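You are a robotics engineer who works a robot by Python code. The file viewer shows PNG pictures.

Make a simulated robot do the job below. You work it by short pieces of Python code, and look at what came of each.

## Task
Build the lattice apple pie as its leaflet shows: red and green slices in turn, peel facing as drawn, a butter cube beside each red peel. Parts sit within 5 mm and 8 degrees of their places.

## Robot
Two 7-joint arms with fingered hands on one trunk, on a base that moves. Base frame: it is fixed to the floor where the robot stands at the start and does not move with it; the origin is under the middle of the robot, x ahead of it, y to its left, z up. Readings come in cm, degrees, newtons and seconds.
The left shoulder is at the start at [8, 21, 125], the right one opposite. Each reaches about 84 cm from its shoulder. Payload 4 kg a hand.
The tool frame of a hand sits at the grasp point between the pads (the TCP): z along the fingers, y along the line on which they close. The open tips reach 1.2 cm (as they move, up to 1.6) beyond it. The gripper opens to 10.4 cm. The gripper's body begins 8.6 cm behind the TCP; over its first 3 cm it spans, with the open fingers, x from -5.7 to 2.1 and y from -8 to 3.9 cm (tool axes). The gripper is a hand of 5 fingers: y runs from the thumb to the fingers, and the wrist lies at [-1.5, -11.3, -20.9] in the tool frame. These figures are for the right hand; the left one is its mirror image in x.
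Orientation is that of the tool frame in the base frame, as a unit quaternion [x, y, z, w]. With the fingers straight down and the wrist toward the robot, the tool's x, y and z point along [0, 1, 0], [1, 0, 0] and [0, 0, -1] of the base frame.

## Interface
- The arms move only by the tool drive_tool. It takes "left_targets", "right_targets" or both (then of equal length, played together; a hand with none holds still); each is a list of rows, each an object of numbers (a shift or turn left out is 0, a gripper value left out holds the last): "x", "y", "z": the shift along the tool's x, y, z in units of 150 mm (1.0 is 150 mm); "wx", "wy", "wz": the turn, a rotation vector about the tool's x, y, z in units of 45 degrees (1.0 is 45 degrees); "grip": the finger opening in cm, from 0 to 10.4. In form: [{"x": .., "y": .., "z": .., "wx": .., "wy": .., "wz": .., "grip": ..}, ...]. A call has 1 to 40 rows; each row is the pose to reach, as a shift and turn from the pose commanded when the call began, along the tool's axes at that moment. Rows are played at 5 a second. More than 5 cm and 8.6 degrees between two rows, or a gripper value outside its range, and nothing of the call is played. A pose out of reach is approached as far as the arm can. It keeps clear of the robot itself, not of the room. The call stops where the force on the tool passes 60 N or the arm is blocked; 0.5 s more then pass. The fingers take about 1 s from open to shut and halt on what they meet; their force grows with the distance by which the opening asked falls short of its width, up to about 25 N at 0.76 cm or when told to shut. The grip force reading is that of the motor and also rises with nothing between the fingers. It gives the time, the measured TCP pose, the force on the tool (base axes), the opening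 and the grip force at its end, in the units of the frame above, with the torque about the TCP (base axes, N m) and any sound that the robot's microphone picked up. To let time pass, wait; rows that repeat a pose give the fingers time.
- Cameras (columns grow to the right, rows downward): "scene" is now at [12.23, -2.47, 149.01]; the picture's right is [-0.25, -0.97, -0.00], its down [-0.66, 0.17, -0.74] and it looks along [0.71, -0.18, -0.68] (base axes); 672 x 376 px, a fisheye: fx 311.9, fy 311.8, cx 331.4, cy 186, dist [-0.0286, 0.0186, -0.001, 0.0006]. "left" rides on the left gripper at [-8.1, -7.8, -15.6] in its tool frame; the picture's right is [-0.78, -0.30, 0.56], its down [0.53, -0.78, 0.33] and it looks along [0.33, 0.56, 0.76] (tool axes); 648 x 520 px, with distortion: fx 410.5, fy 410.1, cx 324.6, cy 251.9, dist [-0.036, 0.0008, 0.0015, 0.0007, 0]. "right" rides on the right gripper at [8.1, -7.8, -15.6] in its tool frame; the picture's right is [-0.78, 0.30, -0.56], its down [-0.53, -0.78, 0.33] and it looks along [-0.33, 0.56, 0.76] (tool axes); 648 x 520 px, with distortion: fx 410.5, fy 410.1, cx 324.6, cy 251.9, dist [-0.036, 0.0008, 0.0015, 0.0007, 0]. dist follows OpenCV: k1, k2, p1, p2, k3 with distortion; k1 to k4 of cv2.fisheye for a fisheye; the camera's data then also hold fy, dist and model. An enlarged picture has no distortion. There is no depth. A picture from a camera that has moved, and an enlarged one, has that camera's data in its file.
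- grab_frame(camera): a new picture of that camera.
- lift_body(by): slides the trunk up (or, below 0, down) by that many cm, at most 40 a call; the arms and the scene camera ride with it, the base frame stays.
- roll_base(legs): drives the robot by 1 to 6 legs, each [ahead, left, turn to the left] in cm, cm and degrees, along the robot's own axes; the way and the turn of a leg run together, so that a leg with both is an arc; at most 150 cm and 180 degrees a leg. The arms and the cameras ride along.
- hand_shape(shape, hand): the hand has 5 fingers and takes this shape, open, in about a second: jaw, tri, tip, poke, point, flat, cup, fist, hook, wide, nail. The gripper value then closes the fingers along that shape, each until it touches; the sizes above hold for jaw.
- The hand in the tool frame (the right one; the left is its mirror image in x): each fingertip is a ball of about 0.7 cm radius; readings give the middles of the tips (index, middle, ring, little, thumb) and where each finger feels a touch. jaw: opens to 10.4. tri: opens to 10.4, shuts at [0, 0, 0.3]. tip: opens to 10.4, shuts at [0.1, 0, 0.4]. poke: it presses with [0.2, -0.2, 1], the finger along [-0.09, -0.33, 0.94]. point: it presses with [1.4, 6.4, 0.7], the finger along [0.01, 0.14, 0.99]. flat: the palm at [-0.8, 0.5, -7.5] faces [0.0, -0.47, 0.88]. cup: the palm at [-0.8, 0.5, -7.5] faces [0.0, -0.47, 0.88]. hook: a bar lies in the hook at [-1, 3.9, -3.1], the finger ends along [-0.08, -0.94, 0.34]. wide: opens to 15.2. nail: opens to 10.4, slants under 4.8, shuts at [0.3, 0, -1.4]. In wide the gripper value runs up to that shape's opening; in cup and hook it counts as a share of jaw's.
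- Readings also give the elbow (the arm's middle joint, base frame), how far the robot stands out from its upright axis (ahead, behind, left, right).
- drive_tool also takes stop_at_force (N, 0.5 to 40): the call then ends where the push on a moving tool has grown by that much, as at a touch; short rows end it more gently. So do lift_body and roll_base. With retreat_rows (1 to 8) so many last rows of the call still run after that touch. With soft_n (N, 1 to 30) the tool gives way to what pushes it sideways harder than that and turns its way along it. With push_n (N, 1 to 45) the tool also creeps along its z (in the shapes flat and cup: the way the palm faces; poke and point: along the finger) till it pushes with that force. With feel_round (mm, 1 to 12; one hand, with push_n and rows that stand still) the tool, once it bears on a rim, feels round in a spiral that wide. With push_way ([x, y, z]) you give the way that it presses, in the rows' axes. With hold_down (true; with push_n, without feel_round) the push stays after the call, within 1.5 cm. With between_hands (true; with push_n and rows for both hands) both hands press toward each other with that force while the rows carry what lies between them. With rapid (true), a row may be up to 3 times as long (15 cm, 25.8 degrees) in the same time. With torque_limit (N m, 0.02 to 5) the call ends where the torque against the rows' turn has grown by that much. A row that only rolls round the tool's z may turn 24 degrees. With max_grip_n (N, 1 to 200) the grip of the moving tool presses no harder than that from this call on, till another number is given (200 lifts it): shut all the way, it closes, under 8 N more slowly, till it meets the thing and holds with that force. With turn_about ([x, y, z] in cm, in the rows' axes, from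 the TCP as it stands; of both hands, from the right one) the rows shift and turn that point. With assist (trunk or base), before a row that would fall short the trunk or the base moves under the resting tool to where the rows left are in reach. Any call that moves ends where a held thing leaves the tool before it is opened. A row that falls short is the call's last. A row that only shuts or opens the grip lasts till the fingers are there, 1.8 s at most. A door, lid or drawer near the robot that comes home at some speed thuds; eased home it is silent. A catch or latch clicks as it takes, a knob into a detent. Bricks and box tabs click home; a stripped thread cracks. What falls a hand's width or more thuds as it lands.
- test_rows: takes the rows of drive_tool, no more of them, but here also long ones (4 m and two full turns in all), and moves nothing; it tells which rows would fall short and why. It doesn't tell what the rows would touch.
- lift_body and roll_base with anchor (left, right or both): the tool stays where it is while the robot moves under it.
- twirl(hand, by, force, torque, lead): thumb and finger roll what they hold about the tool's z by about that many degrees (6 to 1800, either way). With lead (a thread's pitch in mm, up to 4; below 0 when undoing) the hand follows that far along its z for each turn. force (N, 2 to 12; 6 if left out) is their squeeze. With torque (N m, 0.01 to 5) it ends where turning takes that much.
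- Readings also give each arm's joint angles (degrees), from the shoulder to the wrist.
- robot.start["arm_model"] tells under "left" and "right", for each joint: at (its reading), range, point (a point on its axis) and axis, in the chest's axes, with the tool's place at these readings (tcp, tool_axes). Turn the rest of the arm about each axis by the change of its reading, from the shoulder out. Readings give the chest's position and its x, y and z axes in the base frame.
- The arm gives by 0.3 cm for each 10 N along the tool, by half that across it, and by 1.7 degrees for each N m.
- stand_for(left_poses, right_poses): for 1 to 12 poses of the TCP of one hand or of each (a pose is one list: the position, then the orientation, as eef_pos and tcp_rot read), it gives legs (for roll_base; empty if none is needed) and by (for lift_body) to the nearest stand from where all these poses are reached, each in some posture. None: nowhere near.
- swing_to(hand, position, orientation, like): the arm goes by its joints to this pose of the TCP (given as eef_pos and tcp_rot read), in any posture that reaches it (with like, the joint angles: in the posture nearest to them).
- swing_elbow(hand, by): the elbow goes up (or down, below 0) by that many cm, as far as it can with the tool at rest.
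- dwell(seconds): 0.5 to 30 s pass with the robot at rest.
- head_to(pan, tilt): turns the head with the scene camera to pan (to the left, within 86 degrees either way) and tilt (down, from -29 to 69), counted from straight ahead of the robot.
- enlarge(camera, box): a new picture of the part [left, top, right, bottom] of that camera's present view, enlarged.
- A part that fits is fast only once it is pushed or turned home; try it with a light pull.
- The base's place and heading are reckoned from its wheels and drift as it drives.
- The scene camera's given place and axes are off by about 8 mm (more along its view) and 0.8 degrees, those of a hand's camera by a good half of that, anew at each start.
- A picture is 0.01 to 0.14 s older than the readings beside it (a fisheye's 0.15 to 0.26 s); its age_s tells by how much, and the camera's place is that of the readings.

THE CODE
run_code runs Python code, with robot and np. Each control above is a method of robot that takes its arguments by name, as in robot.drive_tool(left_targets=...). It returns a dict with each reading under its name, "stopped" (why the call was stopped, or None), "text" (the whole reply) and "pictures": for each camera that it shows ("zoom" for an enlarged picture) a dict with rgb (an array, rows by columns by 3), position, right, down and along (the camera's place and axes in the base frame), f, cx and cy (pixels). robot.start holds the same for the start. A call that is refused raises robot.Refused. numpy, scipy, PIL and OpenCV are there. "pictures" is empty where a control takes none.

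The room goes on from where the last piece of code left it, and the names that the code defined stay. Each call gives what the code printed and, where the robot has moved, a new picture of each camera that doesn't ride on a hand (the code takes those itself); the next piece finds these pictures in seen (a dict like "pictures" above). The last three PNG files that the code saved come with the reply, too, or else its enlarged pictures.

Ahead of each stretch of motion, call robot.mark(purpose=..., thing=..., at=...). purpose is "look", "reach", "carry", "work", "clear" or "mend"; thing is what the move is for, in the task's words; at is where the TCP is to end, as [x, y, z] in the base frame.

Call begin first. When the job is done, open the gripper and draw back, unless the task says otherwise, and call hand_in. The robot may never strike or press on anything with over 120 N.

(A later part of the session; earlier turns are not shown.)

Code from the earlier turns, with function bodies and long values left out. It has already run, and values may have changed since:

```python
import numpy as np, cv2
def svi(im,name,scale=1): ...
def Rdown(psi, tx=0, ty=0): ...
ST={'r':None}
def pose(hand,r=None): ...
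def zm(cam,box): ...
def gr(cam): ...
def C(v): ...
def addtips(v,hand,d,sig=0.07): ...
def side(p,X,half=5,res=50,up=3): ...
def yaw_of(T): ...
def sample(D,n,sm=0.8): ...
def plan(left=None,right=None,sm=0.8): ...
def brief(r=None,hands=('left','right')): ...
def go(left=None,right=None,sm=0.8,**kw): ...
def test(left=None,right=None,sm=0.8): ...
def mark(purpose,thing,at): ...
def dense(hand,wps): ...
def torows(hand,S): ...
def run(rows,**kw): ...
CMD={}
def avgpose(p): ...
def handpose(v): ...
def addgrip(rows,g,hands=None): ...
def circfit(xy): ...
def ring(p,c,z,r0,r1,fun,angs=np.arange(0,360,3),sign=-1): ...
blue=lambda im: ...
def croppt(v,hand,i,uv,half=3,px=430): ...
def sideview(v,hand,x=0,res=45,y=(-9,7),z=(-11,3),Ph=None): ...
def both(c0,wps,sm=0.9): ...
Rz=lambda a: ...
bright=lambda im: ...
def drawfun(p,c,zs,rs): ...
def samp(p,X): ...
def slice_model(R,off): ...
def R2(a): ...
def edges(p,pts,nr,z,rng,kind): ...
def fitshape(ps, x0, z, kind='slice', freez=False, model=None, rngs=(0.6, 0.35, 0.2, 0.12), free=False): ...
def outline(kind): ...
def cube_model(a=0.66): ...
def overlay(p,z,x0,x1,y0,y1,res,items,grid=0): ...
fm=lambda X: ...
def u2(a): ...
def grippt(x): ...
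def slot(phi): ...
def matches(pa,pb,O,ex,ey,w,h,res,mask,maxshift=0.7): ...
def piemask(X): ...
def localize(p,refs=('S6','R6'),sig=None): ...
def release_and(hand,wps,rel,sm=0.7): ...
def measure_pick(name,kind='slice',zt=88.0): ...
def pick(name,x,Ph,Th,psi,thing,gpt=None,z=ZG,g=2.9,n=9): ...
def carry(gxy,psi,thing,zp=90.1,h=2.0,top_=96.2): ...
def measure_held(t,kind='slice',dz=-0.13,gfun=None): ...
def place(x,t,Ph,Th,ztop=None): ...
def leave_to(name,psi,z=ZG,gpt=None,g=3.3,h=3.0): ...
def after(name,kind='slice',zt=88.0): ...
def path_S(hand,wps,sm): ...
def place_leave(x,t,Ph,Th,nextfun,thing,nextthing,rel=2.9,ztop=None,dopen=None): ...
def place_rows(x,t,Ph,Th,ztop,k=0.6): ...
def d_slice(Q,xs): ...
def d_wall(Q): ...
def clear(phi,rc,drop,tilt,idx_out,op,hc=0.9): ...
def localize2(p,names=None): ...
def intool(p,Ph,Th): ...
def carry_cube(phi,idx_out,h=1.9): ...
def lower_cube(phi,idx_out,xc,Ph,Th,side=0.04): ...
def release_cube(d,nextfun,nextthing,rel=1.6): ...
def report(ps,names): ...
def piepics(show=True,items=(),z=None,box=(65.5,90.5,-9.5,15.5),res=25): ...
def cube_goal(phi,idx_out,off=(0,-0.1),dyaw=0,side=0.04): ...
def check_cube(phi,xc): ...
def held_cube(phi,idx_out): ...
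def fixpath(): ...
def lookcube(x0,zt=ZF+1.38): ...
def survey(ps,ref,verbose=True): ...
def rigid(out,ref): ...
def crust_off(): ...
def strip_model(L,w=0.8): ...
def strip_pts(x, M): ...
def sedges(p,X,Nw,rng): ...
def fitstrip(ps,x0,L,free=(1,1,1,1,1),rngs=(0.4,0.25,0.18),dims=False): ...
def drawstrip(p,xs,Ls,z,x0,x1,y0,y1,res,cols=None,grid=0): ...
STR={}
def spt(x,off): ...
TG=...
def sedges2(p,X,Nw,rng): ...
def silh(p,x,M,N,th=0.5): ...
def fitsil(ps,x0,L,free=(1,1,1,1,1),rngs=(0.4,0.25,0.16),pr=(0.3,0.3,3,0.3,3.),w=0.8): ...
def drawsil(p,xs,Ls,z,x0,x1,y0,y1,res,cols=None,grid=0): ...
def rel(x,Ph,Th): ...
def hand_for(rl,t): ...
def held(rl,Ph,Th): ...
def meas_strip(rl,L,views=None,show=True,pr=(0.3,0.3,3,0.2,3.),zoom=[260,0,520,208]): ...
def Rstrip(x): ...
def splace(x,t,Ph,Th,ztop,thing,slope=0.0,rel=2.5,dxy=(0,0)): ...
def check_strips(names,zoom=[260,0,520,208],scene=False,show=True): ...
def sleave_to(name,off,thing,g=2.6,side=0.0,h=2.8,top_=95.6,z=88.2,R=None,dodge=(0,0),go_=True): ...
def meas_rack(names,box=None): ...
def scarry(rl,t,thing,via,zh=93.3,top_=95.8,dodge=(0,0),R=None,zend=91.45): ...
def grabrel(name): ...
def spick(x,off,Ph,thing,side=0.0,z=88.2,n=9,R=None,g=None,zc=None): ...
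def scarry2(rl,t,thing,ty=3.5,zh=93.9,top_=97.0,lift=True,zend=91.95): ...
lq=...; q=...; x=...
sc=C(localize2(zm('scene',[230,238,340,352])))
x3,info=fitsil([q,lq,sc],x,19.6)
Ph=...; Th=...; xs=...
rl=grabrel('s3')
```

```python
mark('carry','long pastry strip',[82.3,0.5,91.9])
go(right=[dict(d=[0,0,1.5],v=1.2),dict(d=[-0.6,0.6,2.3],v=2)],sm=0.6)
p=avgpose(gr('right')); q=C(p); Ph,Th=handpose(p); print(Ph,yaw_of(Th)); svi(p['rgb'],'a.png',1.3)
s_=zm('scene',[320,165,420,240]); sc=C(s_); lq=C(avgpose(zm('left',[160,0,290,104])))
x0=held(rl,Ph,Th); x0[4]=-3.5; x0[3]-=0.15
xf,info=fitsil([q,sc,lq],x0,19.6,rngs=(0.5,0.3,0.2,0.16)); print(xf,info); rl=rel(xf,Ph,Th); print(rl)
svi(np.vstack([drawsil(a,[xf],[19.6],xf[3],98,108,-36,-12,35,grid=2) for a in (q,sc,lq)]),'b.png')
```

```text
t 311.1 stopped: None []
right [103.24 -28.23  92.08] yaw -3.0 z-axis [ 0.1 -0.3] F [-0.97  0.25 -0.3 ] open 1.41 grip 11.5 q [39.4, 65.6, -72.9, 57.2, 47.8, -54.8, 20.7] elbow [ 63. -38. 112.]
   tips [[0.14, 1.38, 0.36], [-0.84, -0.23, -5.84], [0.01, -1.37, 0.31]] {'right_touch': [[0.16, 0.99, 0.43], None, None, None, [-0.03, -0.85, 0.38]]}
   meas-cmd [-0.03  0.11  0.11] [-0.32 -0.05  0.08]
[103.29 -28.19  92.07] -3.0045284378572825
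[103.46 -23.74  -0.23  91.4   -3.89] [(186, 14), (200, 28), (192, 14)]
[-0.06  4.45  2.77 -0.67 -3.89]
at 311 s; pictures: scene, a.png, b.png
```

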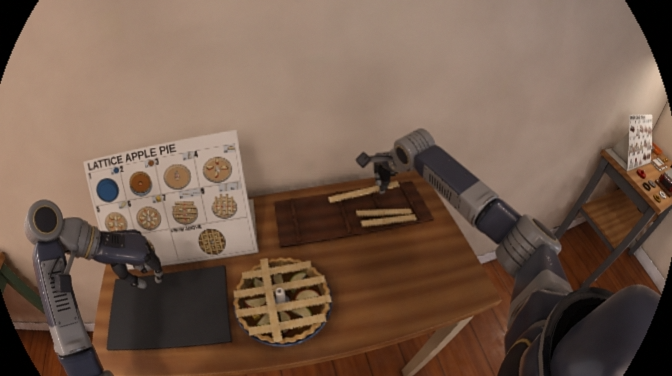

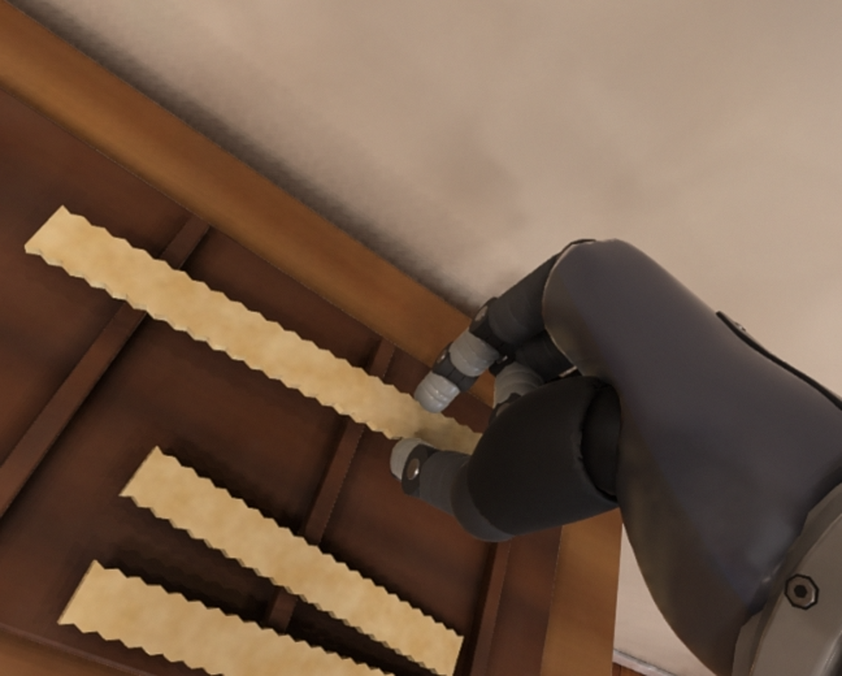

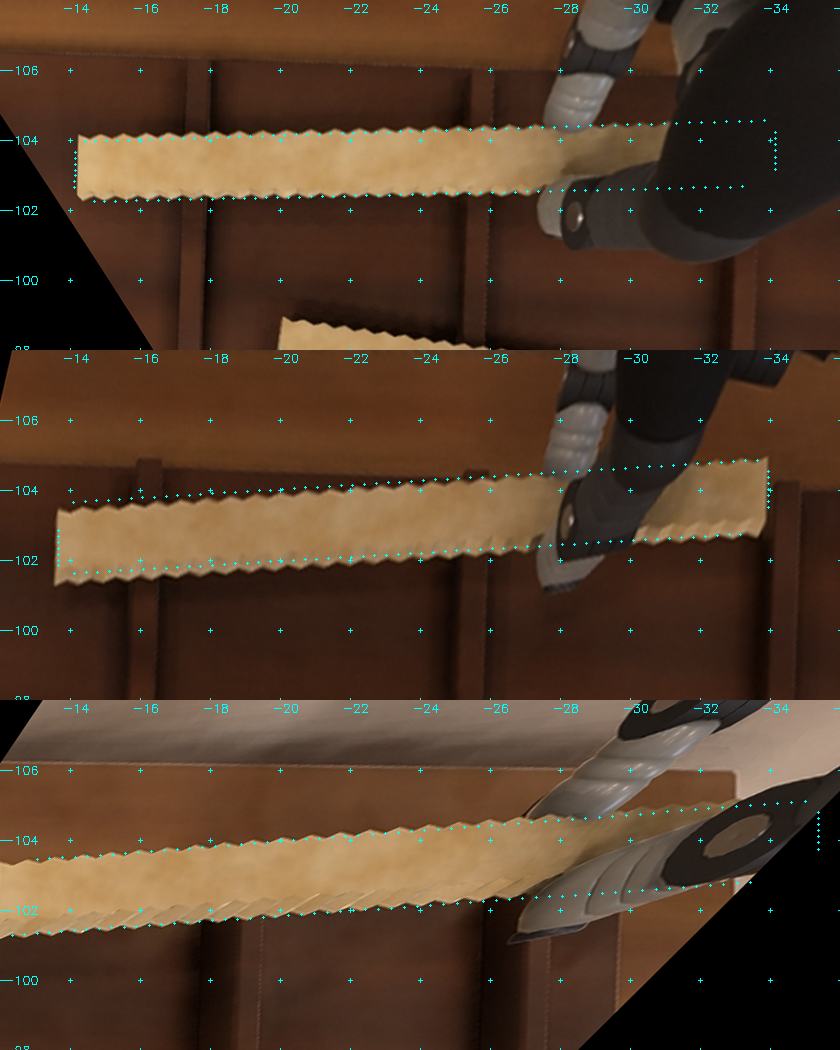

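```python
def meas3(rl,L,zoom=[260,0,540,224]):
    p=localize2(avgpose(gr('right'))); lz=localize2(avgpose(zm('left',zoom))); sc=C(localize2(zm('scene',[230,238,340,352]))); q,lq=C(p),C(lz); Ph,Th=handpose(p)
    x0=held(rl,Ph,Th); print('hand',Ph,yaw_of(Th),'expected',x0)
    x1=fitsil([q],x0,L,free=(1,1,1,0,0),rngs=(0.6,0.4,0.25,0.16)); print('right only',x1); x,info=fitsil([q,lq,sc],x1[0],L,pr=(0.3,0.3,3,0.2,3.)); print('all',x,info,'rel',rel(x,Ph,Th))
    svi(np.hstack([drawsil(a,[x],[L],x[3],66,90,-9,15,22,grid=2) for a in (q,lq,sc)]),'a.png'); return x,Ph,Th
if scarry2(rl,TG['in_right']+[0,-0.15,0],'long pastry strip',ty=5.0,zh=94.1,lift=False,top_=96.5):
    rl2=rl.copy(); rl2[3]=-0.4; rl2[4]=-0.5
    x,Ph,Th=meas3(rl2,19.6)
```

```text
20 every row is in reach
right fingertips at the last pose, as now bent (base frame): [[76.7, -29.9, 93.6], [77.3, -32.0, 99.8], [78.7, -33.0, 100.2], [79.9, -33.5, 100.7], [75.6, -32.4, 93.7]]
t 316.2 stopped: None []
right [82.27  0.04 94.13] yaw 87.4 z-axis [-4.8  0.2] F [-0.88  0.29  0.1 ] open 1.39 grip 11.3 q [29.2, 60.0, -74.7, 80.3, 86.0, -73.7, -43.5] elbow [ 65. -33. 110.]
   tips [[0.14, 1.38, 0.36], [-0.84, -0.23, -5.84], [0.01, -1.37, 0.31]] {'right_touch': [[0.05, 0.87, 0.34], None, None, None, [-0.01, -0.77, 0.39]]}
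   meas-cmd [-0.03 -0.16  0.03] [-0.02 -0.19  0.18]
landmarks right 8 267 363 [ 0.17 -0.09  0.14 -0.01 -0.02 -0.01]
landmarks left 8 294 407 [ 0.02 -0.02  0.04  0.   -0.08 -0.01]
landmarks scene 8 302 393 [-0.06 -0.01 -0.01  0.02 -0.01 -0.01]
hand [82.32  0.33 94.1 ] 87.3583757191415 expected [77.87  0.47 90.13 93.7  -0.5 ]
right only (array([77.95,  0.46, 89.72, 93.7 , -0.5 ]), [(178, 14)])
all [77.77  0.52 88.6  93.56 -2.27] [(182, 14), (150, 14), (209, 14)] rel [-0.02  4.55  1.24 -0.54 -2.27]
at 316 s; pictures: scene, a.png
```

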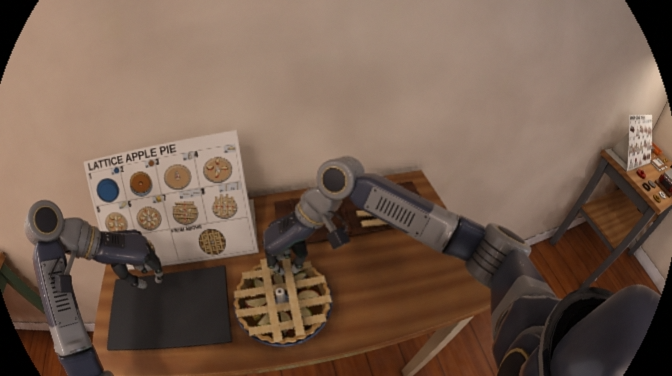

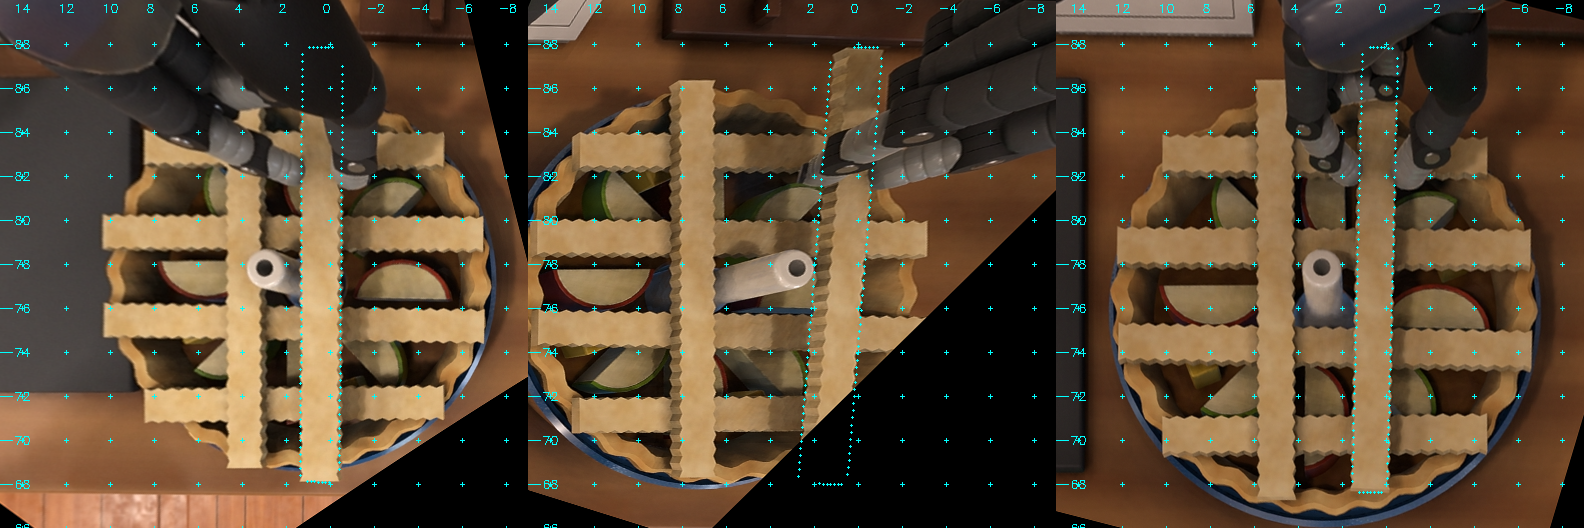

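```python
splace(x,TG['in_right']+[0,0,0.2],Ph,Th,91.85,'long pastry strip',slope=-0.3,rel=2.4,dxy=(0.0,0.03))
xs1,ps=check_strips(['in_left','in_right'],scene=True)
```

```text
hand to [82.43  0.46 92.23]
t 318.5 stopped: None []
right [82.38  0.46 92.39] yaw 88.8 z-axis [-6.8  0.1] F [-0.57  0.85  7.2 ] open 2.43 grip 0.1 q [27.0, 59.9, -75.5, 75.4, 88.4, -73.6, -47.1] elbow [ 65. -32. 110.]
   tips [[0.1, 1.69, 0.32], [-0.84, -0.23, -5.84], [0.03, -1.87, 0.15]] {'right_touch': [None, None, None, None, [-0.03, -1.67, 0.9]]}
   meas-cmd [-0.04  0.    0.16] [ 0.02 -0.18 -0.03]
landmarks scene 8 272 368 [-0.05 -0.01  0.01  0.    0.03  0.05]
landmarks left 8 249 408 [ 0.04  0.05  0.01  0.04 -0.04  0.04]
in_left error [-0.06 -0.43 -0.66] z,slope [91.79 -0.26] [(213, 19), (233, 28)]
in_right error [ 0.11 -0.49 -1.29] z,slope [91.07  2.01] [(175, 14), (63, 4)]
at 319 s; pictures: scene, a.png
```

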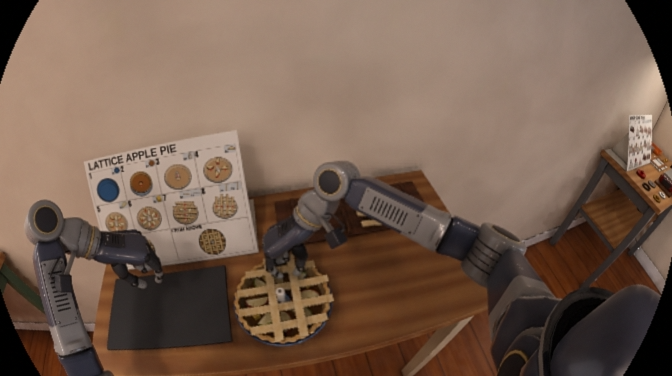

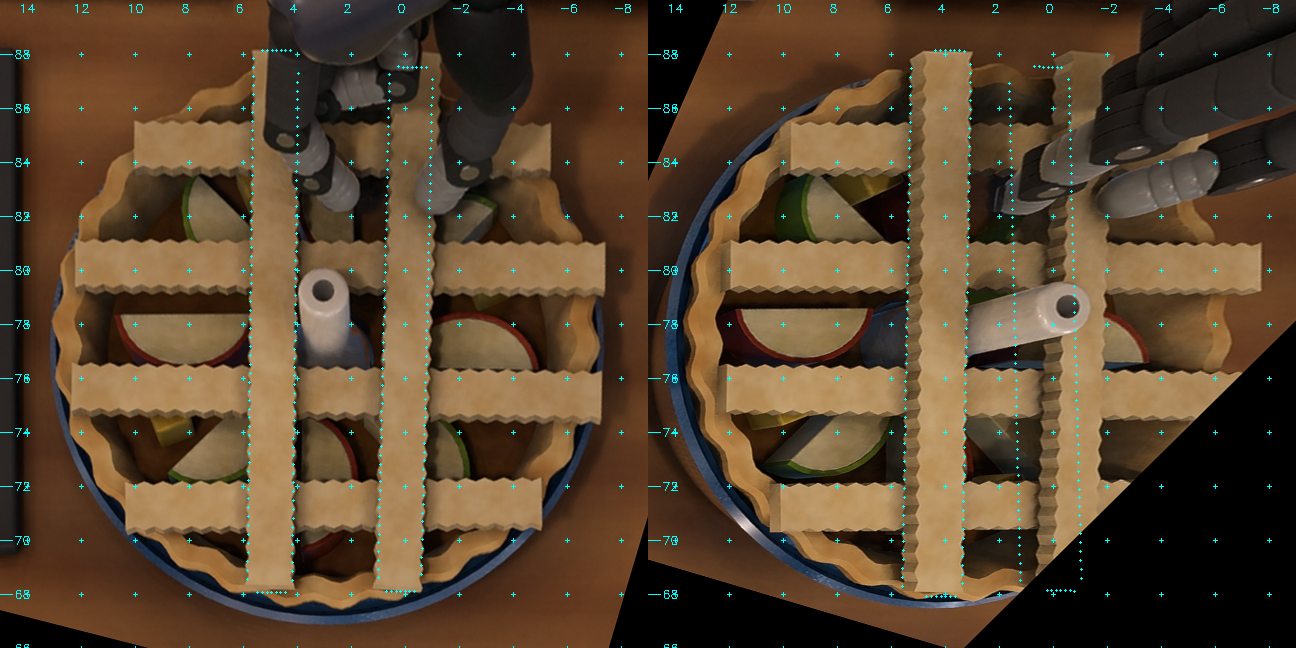

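```python
s_=zm('scene',[255,245,325,300]); ra=avgpose(zm('right',[230,250,410,400])); la=avgpose(zm('left',[290,0,420,104]))
svi(s_['rgb'],'a.png',1.4); svi(ra['rgb'],'b.png',1.5); svi(la['rgb'],'c.png',1.5)
```

```text
at 319 s; pictures: a.png, b.png, c.png
```

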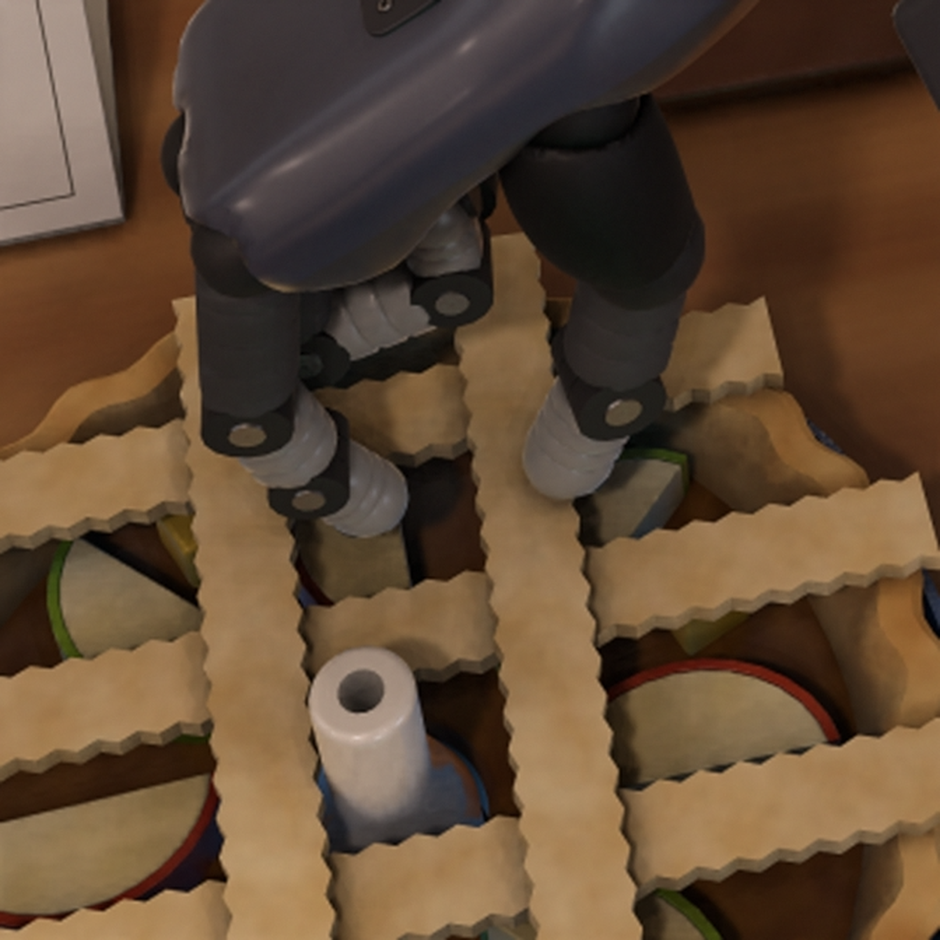

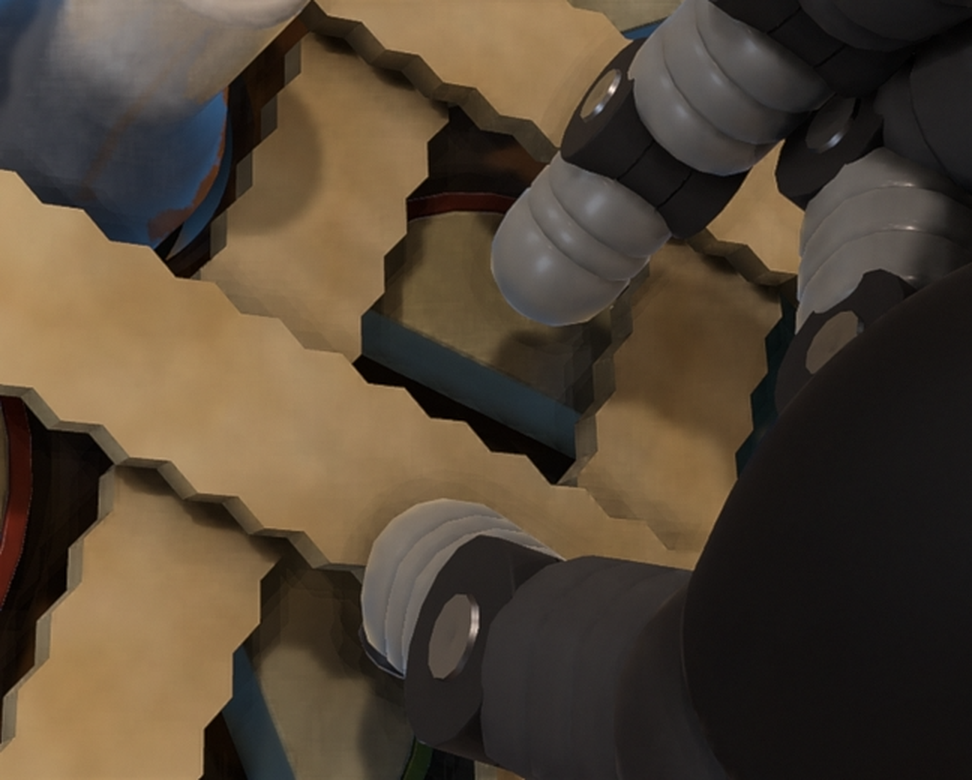

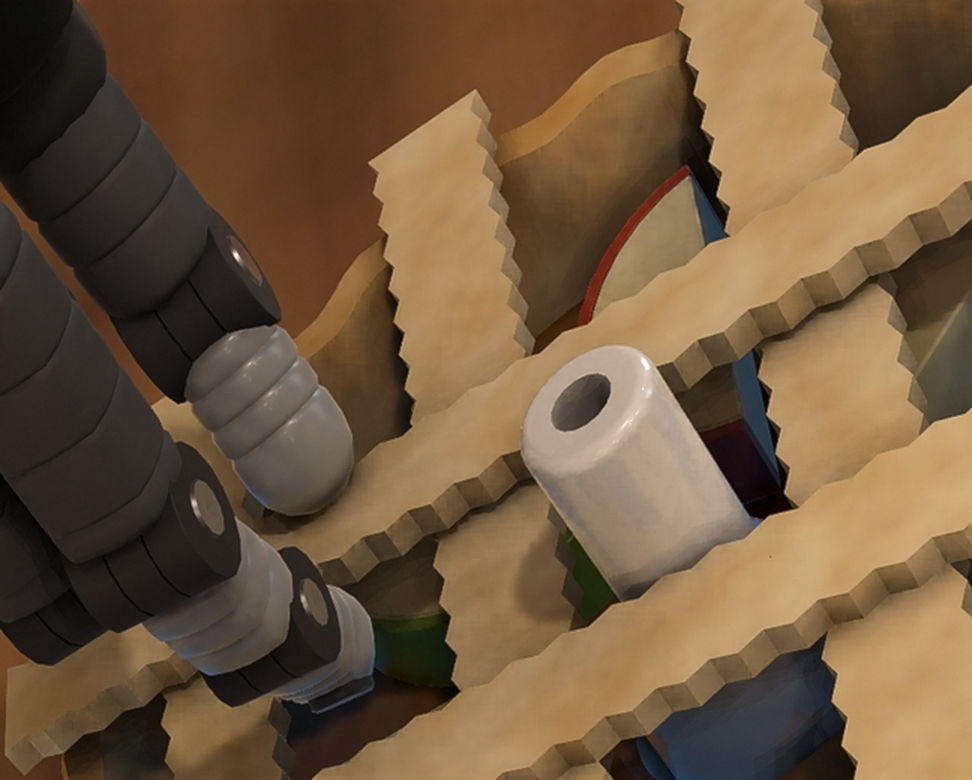

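```python
ZT={'in_near':(91.16,-0.42),'in_far':(91.14,-0.6),'out_near':(91.26,-1.3),'out_far':(91.25,0.15),'in_left':(91.72,-0.16),'in_right':(91.72,0),'out_left':(91.72,0),'out_right':(91.72,0)}
LAT={}
def lattice(names,guess={},use=('scene','left'),show=True,res=27):
    V={'scene':lambda:zm('scene',[230,238,340,352]),'left':lambda:avgpose(zm('left',[260,0,540,224])),'right':lambda:avgpose(gr('right'))}
    ps=[C(localize2(V[u]())) for u in use]; xs=[];Ls=[]
    for n in names:
        t=TG[n]; L=19.6 if n.startswith('in') else 15.4; x0=np.r_[t+(guess[n] if n in guess else LAT.get(n,np.zeros(3))),ZT[n]]
        x_,info=fitsil(ps[:1],x0,L,free=(1,1,1,0,0),rngs=(0.45,0.3,0.18),pr=(0.5,0.5,3,1,1)); x2,i2=fitsil(ps,x_,L,pr=(0.4,0.4,3,0.1,1.),rngs=(0.25,0.16))
        print('%-9s'%n,'error',x_[:3]-t,info,'| all',x2[:3]-t,x2[3:]); xs.append(x_); Ls.append(L); LAT[n]=x_[:3]-t
    if show: svi(np.hstack([drawsil(a,xs,Ls,91.45,66,90,-9,15,res,grid=2) for a in ps]),'a.png')
    return xs,ps
N6=['in_near','in_far','out_near','out_far','in_left','in_right']
xs6,ps=lattice(N6,guess={'in_near':[0,-.35,-1],'in_far':[0,-.5,0],'out_near':[0,-.25,0],'out_far':[0,-.5,0],'in_left':[0,-.4,-.6],'in_right':[0,-.45,-1.3]},use=('scene','left','right'),res=22)
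print('dish',ring(ps[0],[77.85,2.9],89.6,10.15,11.0,blue,np.arange(100,290,2)))
```

```text
landmarks scene 8 283 368 [-0.06 -0.01 -0.    0.01  0.04  0.05]
landmarks left 8 252 397 [ 0.04  0.05  0.01  0.03 -0.04  0.02]
landmarks right 7 199 298 [ 0.08 -0.07 -0.01 -0.03  0.03  0.03]
in_near   error [ 0.06 -0.42 -1.14] [(197, 28)] | all [ 0.01 -0.44 -1.  ] [91.29 -0.13]
in_far    error [-0.07 -0.56 -0.67] [(187, 28)] | all [-0.14 -0.59 -0.22] [91.26  0.27]
out_near  error [ 0.06 -0.31  0.01] [(147, 28)] | all [ 0.03 -0.32  0.56] [91.32 -0.41]
out_far   error [ 0.03 -0.71 -0.15] [(110, 28)] | all [ 0.02 -0.71 -0.15] [91.25  0.17]
in_left   error [ 0.04 -0.52 -0.74] [(210, 17)] | all [ 0.03 -0.52 -0.81] [91.71 -0.13]
in_right  error [-0.   -0.72 -2.05] [(213, 21)] | all [-0.02 -0.69 -2.09] [91.75  0.21]
dish (array([77.89,  2.95]), np.float64(10.53), np.int64(85), np.float64(0.01))
at 319 s; pictures: a.png
```

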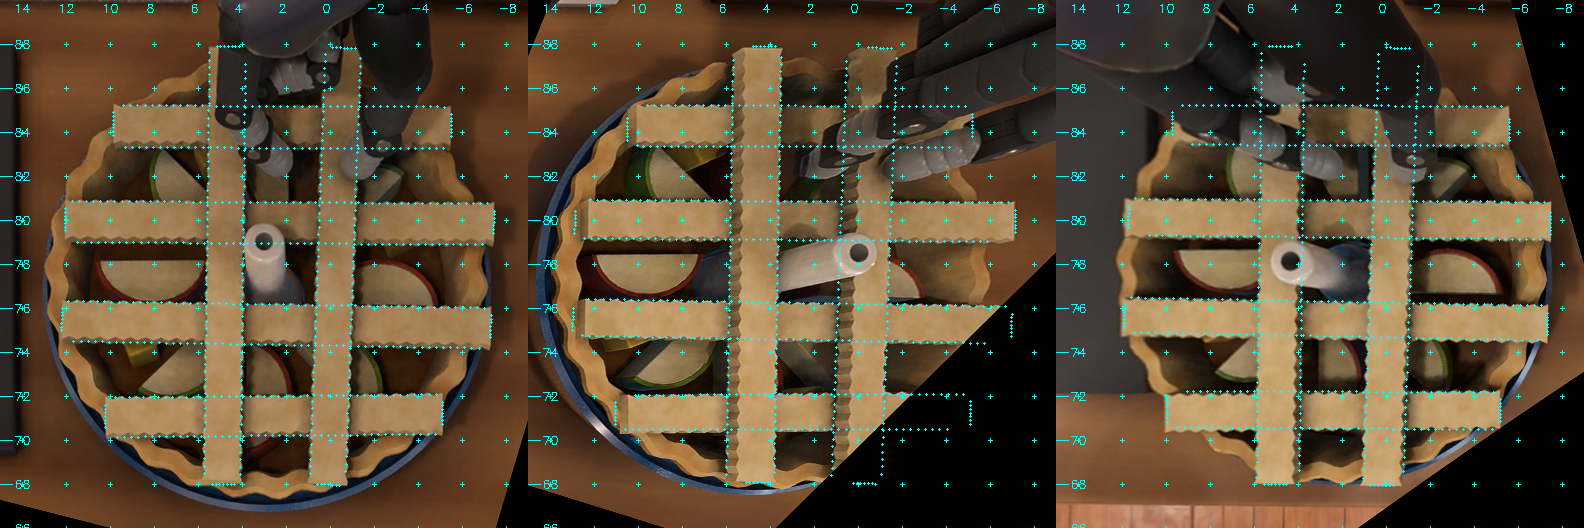

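```python
P0=CMD['right'][0]
mark('mend','pastry strips of the lattice',P0+[0,0.6,0.15])
go(right=[dict(d=[0,0.6,0],v=0.15)],sm=0.5)
xs6,ps=lattice(N6,guess={k:LAT[k]*[1,0.3,0.5] for k in N6},use=('scene','left'))
print('dish',ring(ps[0],[77.85,2.9],89.6,10.15,11.0,blue,np.arange(100,290,2)))
```

```text
t 320.5 stopped: None []
right [82.22  0.99 92.54] yaw 88.8 z-axis [-6.7 -0.1] F [-0.63 -1.34  8.  ] open 2.45 grip 0.1 q [26.0, 60.1, -75.3, 75.1, 88.1, -73.4, -46.3] elbow [ 66. -32. 110.]
   tips [[0.1, 1.69, 0.32], [-0.84, -0.23, -5.84], [0.01, -2.13, 0.31]] {'right_touch': [None, None, None, None, [-0.1, -2.11, 1.01]]}
   meas-cmd [-0.21 -0.07  0.31] [-0.2  -0.22 -0.01]
landmarks scene 8 274 369 [-0.05 -0.01  0.01  0.02  0.02  0.03]
landmarks left 8 253 384 [ 0.02 -0.   -0.02  0.02 -0.04  0.03]
in_near   error [ 0.06 -0.43 -1.14] [(196, 28)] | all [ 0.03 -0.44 -0.96] [91.23  0.  ]
in_far    error [-0.06 -0.56 -0.68] [(187, 28)] | all [-0.1  -0.57 -0.38] [91.19 -0.17]
out_near  error [ 0.06 -0.31  0.02] [(148, 28)] | all [ 0.02 -0.28 -0.34] [91.34 -2.42]
out_far   error [ 0.02 -0.69 -0.18] [(109, 28)] | all [ 0.06 -0.68 -0.23] [91.19 -0.15]
in_left   error [ 0.06 -0.52 -0.75] [(188, 14)] | all [-0.   -0.51 -0.81] [91.71 -0.11]
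in_right  error [-0.02 -0.66 -1.73] [(214, 24)] | all [-0.01 -0.67 -1.96] [91.68  0.1 ]
dish (array([77.89,  2.94]), np.float64(10.526), np.int64(85), np.float64(0.01))
at 320 s; pictures: scene, a.png
```

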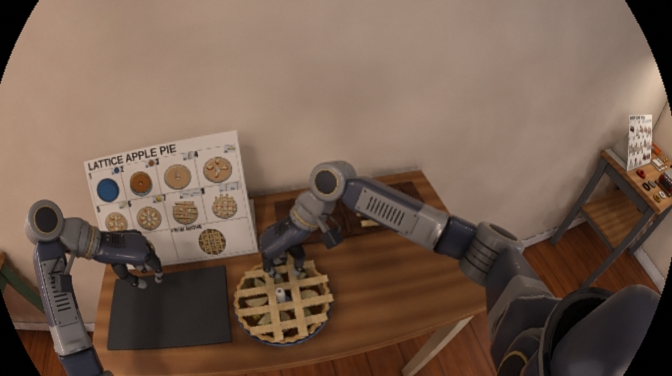

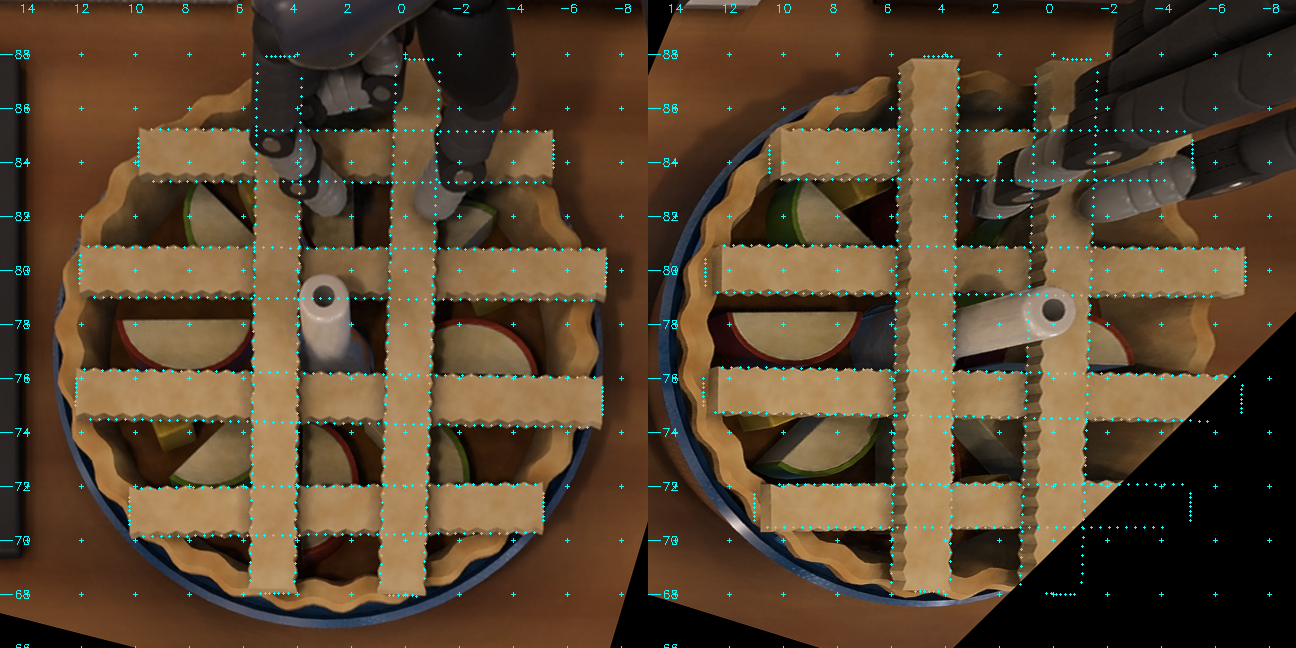

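```python
def slide(d):
    go(right=[dict(d=d,v=0.12)],sm=0.4)
    xs6,ps=lattice(N6,use=('scene','left'))
    print('dish',ring(ps[0],[77.85,2.9],89.6,10.15,11.0,blue,np.arange(100,290,2)))
slide([0,0.3,0.12])
```

```text
t 321.6 stopped: None []
right [82.54  1.35 92.35] yaw 88.8 z-axis [-6.9 -0. ] F [-0.11  0.28  3.  ] open 2.33 grip 0.0 q [25.5, 60.1, -75.2, 74.8, 88.1, -73.2, -46.3] elbow [ 65. -32. 109.]
   tips [[0.1, 1.69, 0.32], [-0.84, -0.23, -5.84], [0.02, -1.71, 0.29]] {'right_touch': [None, None, None, None, [-0.11, -1.77, 0.83]]}
   meas-cmd [ 0.11 -0.01 -0.  ] [-0.11 -0.09 -0.02]
landmarks scene 8 304 380 [-0.04 -0.01 -0.01  0.02  0.01  0.01]
landmarks left 8 262 392 [ 0.03  0.04  0.01  0.02 -0.02  0.  ]
in_near   error [ 0.06 -0.42 -1.14] [(198, 28)] | all [ 0.04 -0.44 -0.89] [91.22  0.14]
in_far    error [-0.02 -0.44 -0.62] [(187, 28)] | all [-0.   -0.42 -0.71] [91.08 -0.98]
out_near  error [ 0.06 -0.3   0.02] [(147, 28)] | all [ 0.03 -0.28 -0.25] [91.33 -2.19]
out_far   error [ 0.07 -0.41  0.01] [(108, 28)] | all [ 0.11 -0.42  0.5 ] [91.19  0.77]
in_left   error [ 0.09 -0.42  0.15] [(187, 14)] | all [ 0.02 -0.41  0.13] [91.72 -0.07]
in_right  error [0.06 0.04 0.29] [(209, 20)] | all [0.08 0.05 0.53] [91.68 -0.25]
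dish (array([77.89,  2.95]), np.float64(10.529), np.int64(84), np.float64(0.01))
at 322 s; pictures: scene, a.png
```

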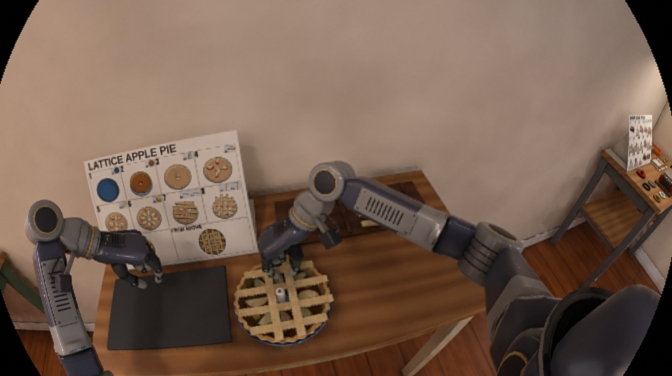

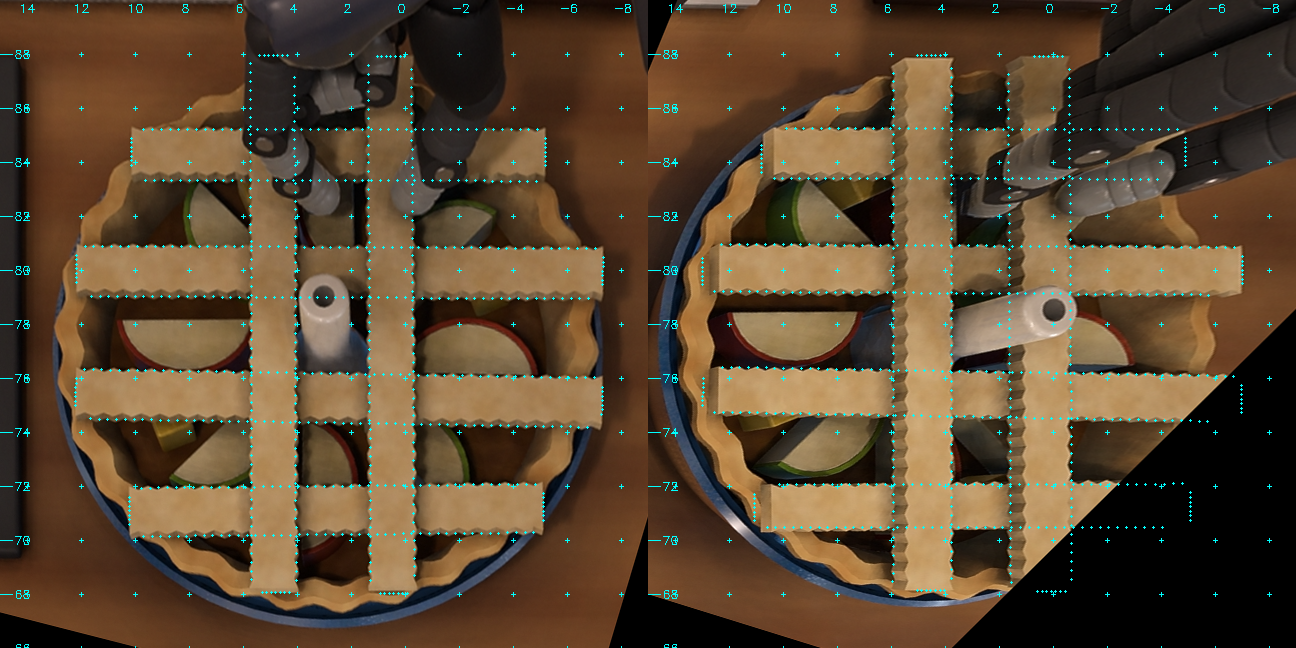

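```python
def endpt(n,err=None):
    e=LAT[n] if err is None else err; L=19.6 if n.startswith('in') else 15.4; x=TG[n]+e; return spt(x,-L/2)
def pairpose(nthumb,nindex,goal=0.03,rt=0.73,ri=0.70):
    a=endpt(nthumb,np.r_[LAT[nthumb][0],goal,LAT[nthumb][2]])-[0,rt]; b=endpt(nindex,np.r_[LAT[nindex][0],goal,LAT[nindex][2]])-[0,ri]
    d=b-a; return (a+b)/2,np.degrees(np.arctan2(d[1],d[0])),np.linalg.norm(d)-1.47
c,psi,g=pairpose('in_far','out_far'); print(c,psi,g)
P0=CMD['right'][0]; st=np.r_[c+[0,-0.45-0.5],91.45]
wp=[dict(p=P0+[0,0,1.5],v=1.0),dict(p=P0+[0,-1.2,2.4],R=Rdown(80,0,3),v=2),dict(p=st+[0,0,2.6],R=Rdown(psi+3),g=g),dict(p=st+[0,0,1.4],R=Rdown(psi),v=1.3),dict(p=st,v=1.0)]
rows=plan(right=wp,sm=0.6); tr=robot.test_rows(**rows)['text']; print(len(rows['right_targets']),tr[:200])
if tr.startswith('every'):
    mark('mend','lower pastry strips',np.r_[c,91.45]); run(rows)
    xs6,ps=lattice(N6,use=('scene','left'))
    p=localize2(avgpose(gr('right'))); Ph,Th=handpose(p); print('hand',Ph,yaw_of(Th)); svi(p['rgb'],'b.png',1.4)
    tp=np.array(ST['r']['right_fingertips']); print('index',Ph+Th@tp[0],'end',endpt('out_far'),'thumb',Ph+Th@tp[4],'end',endpt('in_far'))
```

```text
[82.35 -6.53] 25.6963196615652 3.441040549467754
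14 every row is in reach
right fingertips at the last pose, as now bent (base frame): [[74.9, -38.3, 91.1], [73.1, -39.3, 97.3], [72.9, -41.0, 97.9], [72.9, -42.2, 98.5], [71.5, -38.6, 91.2]]
t 324.6 stopped: None []
right [82.33 -7.54 91.28] yaw 25.8 z-axis [-0.  -0.1] F [-0.37 -0.15  0.  ] open 3.52 grip 0.0 q [51.0, 46.1, -88.2, 107.2, 32.2, -69.3, 25.3] elbow [ 55. -37. 104.]
   tips [[-0.01, 2.52, 0.37], [-0.9, -0.37, -4.81], [0.02, -2.58, 0.28]] {}
   meas-cmd [-0.02 -0.05 -0.17] [-0.11  0.04  0.13]
landmarks scene 8 288 383 [-0.06 -0.01  0.01  0.02  0.02  0.01]
landmarks left 8 256 381 [ 0.02  0.06  0.03  0.03 -0.04  0.02]
in_near   error [ 0.06 -0.42 -1.18] [(198, 28)] | all [ 0.03 -0.44 -0.98] [91.23 -0.  ]
in_far    error [-0.03 -0.45 -0.66] [(151, 28)] | all [-0.   -0.42 -0.76] [91.08 -0.97]
out_near  error [ 0.06 -0.3   0.02] [(148, 28)] | all [ 0.04 -0.29 -0.11] [91.31 -1.85]
out_far   error [ 0.07 -0.42 -0.04] [(147, 28)] | all [ 0.05 -0.42  0.1 ] [91.26  0.29]
in_left   error [ 0.05 -0.42  0.11] [(234, 28)] | all [ 0.03 -0.41  0.09] [91.72 -0.05]
in_right  error [ 0.12 -0.06 -1.09] [(234, 28)] | all [ 0.13 -0.06 -1.21] [91.69  0.06]
landmarks right 7 231 288 [ 0.05 -0.13 -0.04 -0.02  0.02  0.02]
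hand [82.39 -7.47 91.42] 25.887653843349707
index [84.66 -6.38 91.05] end [84.56 -5.22] thumb [80.06 -8.58 91.15] end [80.12 -7.35]
at 325 s; pictures: scene, a.png, b.png
```

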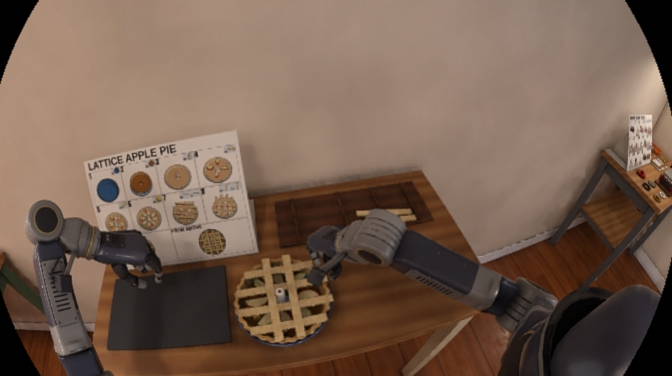

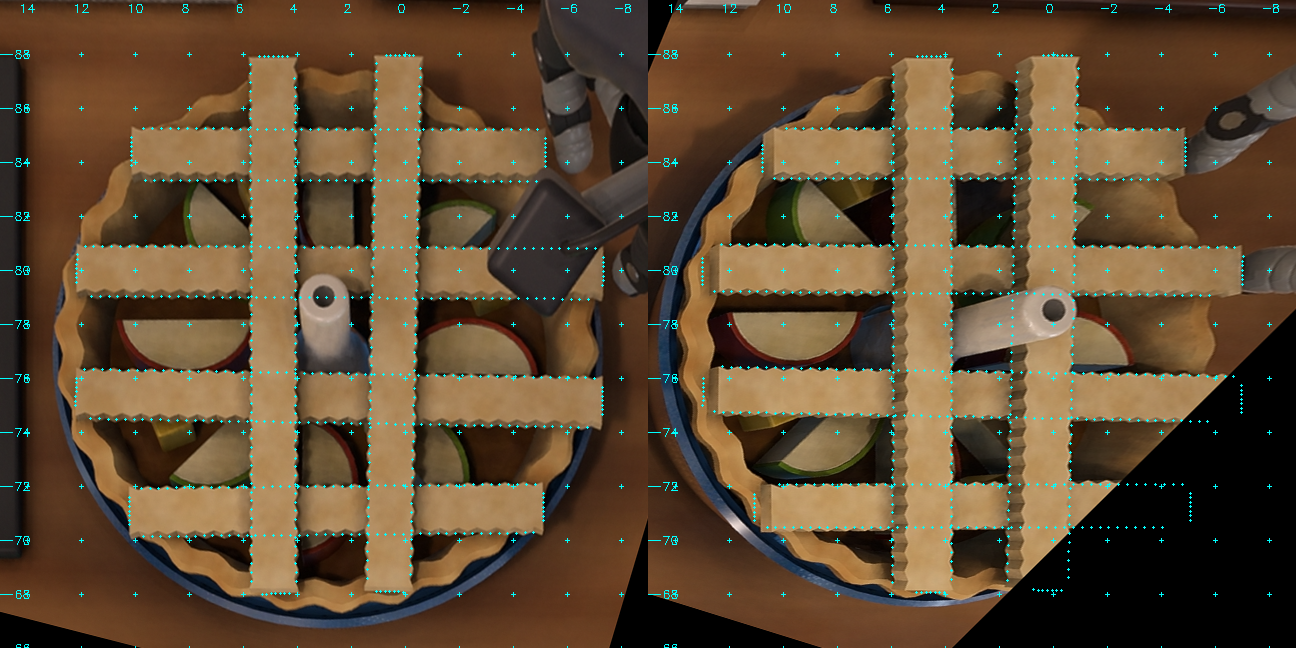

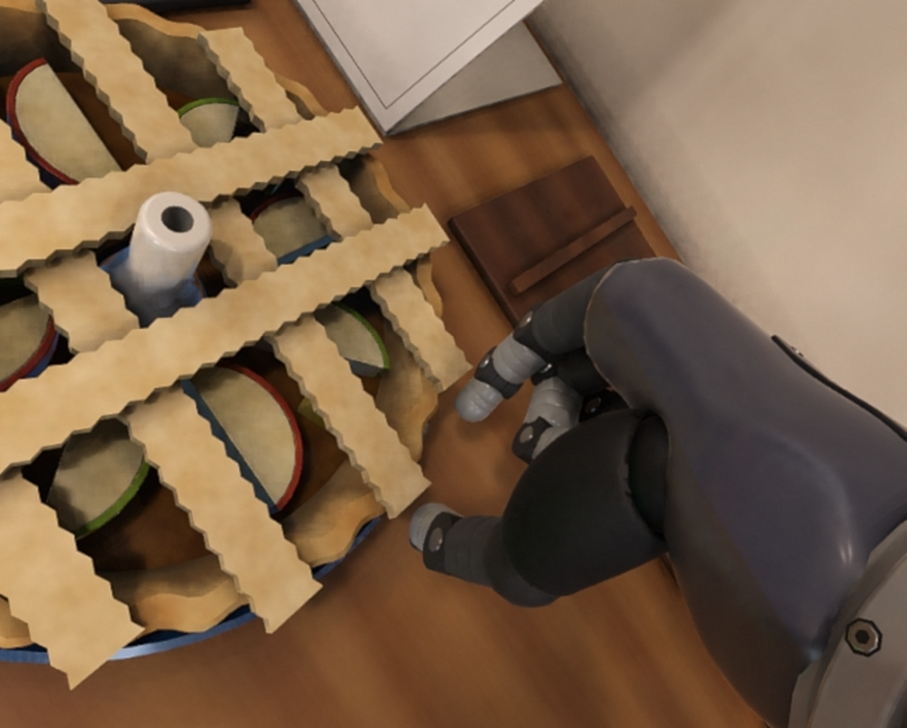

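```python
def slide(d,guess={}):
    go(right=[dict(d=d,v=0.2)],sm=0.4)
    xs6,ps=lattice(N6,use=('scene','left'),guess=guess)
    print('dish',ring(ps[0],[77.85,2.9],89.6,10.15,11.0,blue,np.arange(100,290,2)))
slide([0,0.82,0],guess={'in_far':[0,-0.1,-0.5],'out_far':[0,-0.1,0],'in_left':[0,-0.25,1],'in_right':[0.1,0.1,0]})
```

```text
t 326.1 stopped: None []
right [82.46 -6.69 91.33] yaw 25.8 z-axis [-0.  -0.1] F [-0.78  0.32  0.1 ] open 3.51 grip 0.1 q [49.0, 45.9, -87.7, 106.8, 31.4, -69.7, 26.4] elbow [ 56. -37. 104.]
   tips [[-0.01, 2.52, 0.37], [-0.9, -0.37, -4.81], [0.02, -2.58, 0.28]] {}
   meas-cmd [ 0.11 -0.03 -0.12] [-0.11  0.04  0.13]
landmarks scene 8 294 393 [-0.07 -0.    0.02  0.02  0.01  0.  ]
landmarks left 8 264 368 [ 0.02  0.04  0.03  0.05 -0.04  0.02]
in_near   error [ 0.06 -0.42 -1.19] [(197, 28)] | all [ 0.04 -0.44 -0.94] [91.21  0.12]
in_far    error [-0.05 -0.13 -0.79] [(153, 28)] | all [-0.08 -0.15 -0.33] [91.18  0.09]
out_near  error [ 0.06 -0.3   0.02] [(147, 28)] | all [ 0.03 -0.28 -0.18] [91.32 -1.93]
out_far   error [ 0.04 -0.01 -0.12] [(144, 28)] | all [ 0.06 -0.    0.  ] [91.22  0.21]
in_left   error [ 0.05 -0.33  1.2 ] [(234, 28)] | all [ 0.05 -0.32  1.19] [91.71  0.1 ]
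in_right  error [ 0.12  0.03 -0.  ] [(234, 28)] | all [ 0.13  0.03 -0.04] [91.68  0.15]
dish (array([77.89,  2.95]), np.float64(10.527), np.int64(84), np.float64(0.01))
at 326 s; pictures: scene, a.png
```

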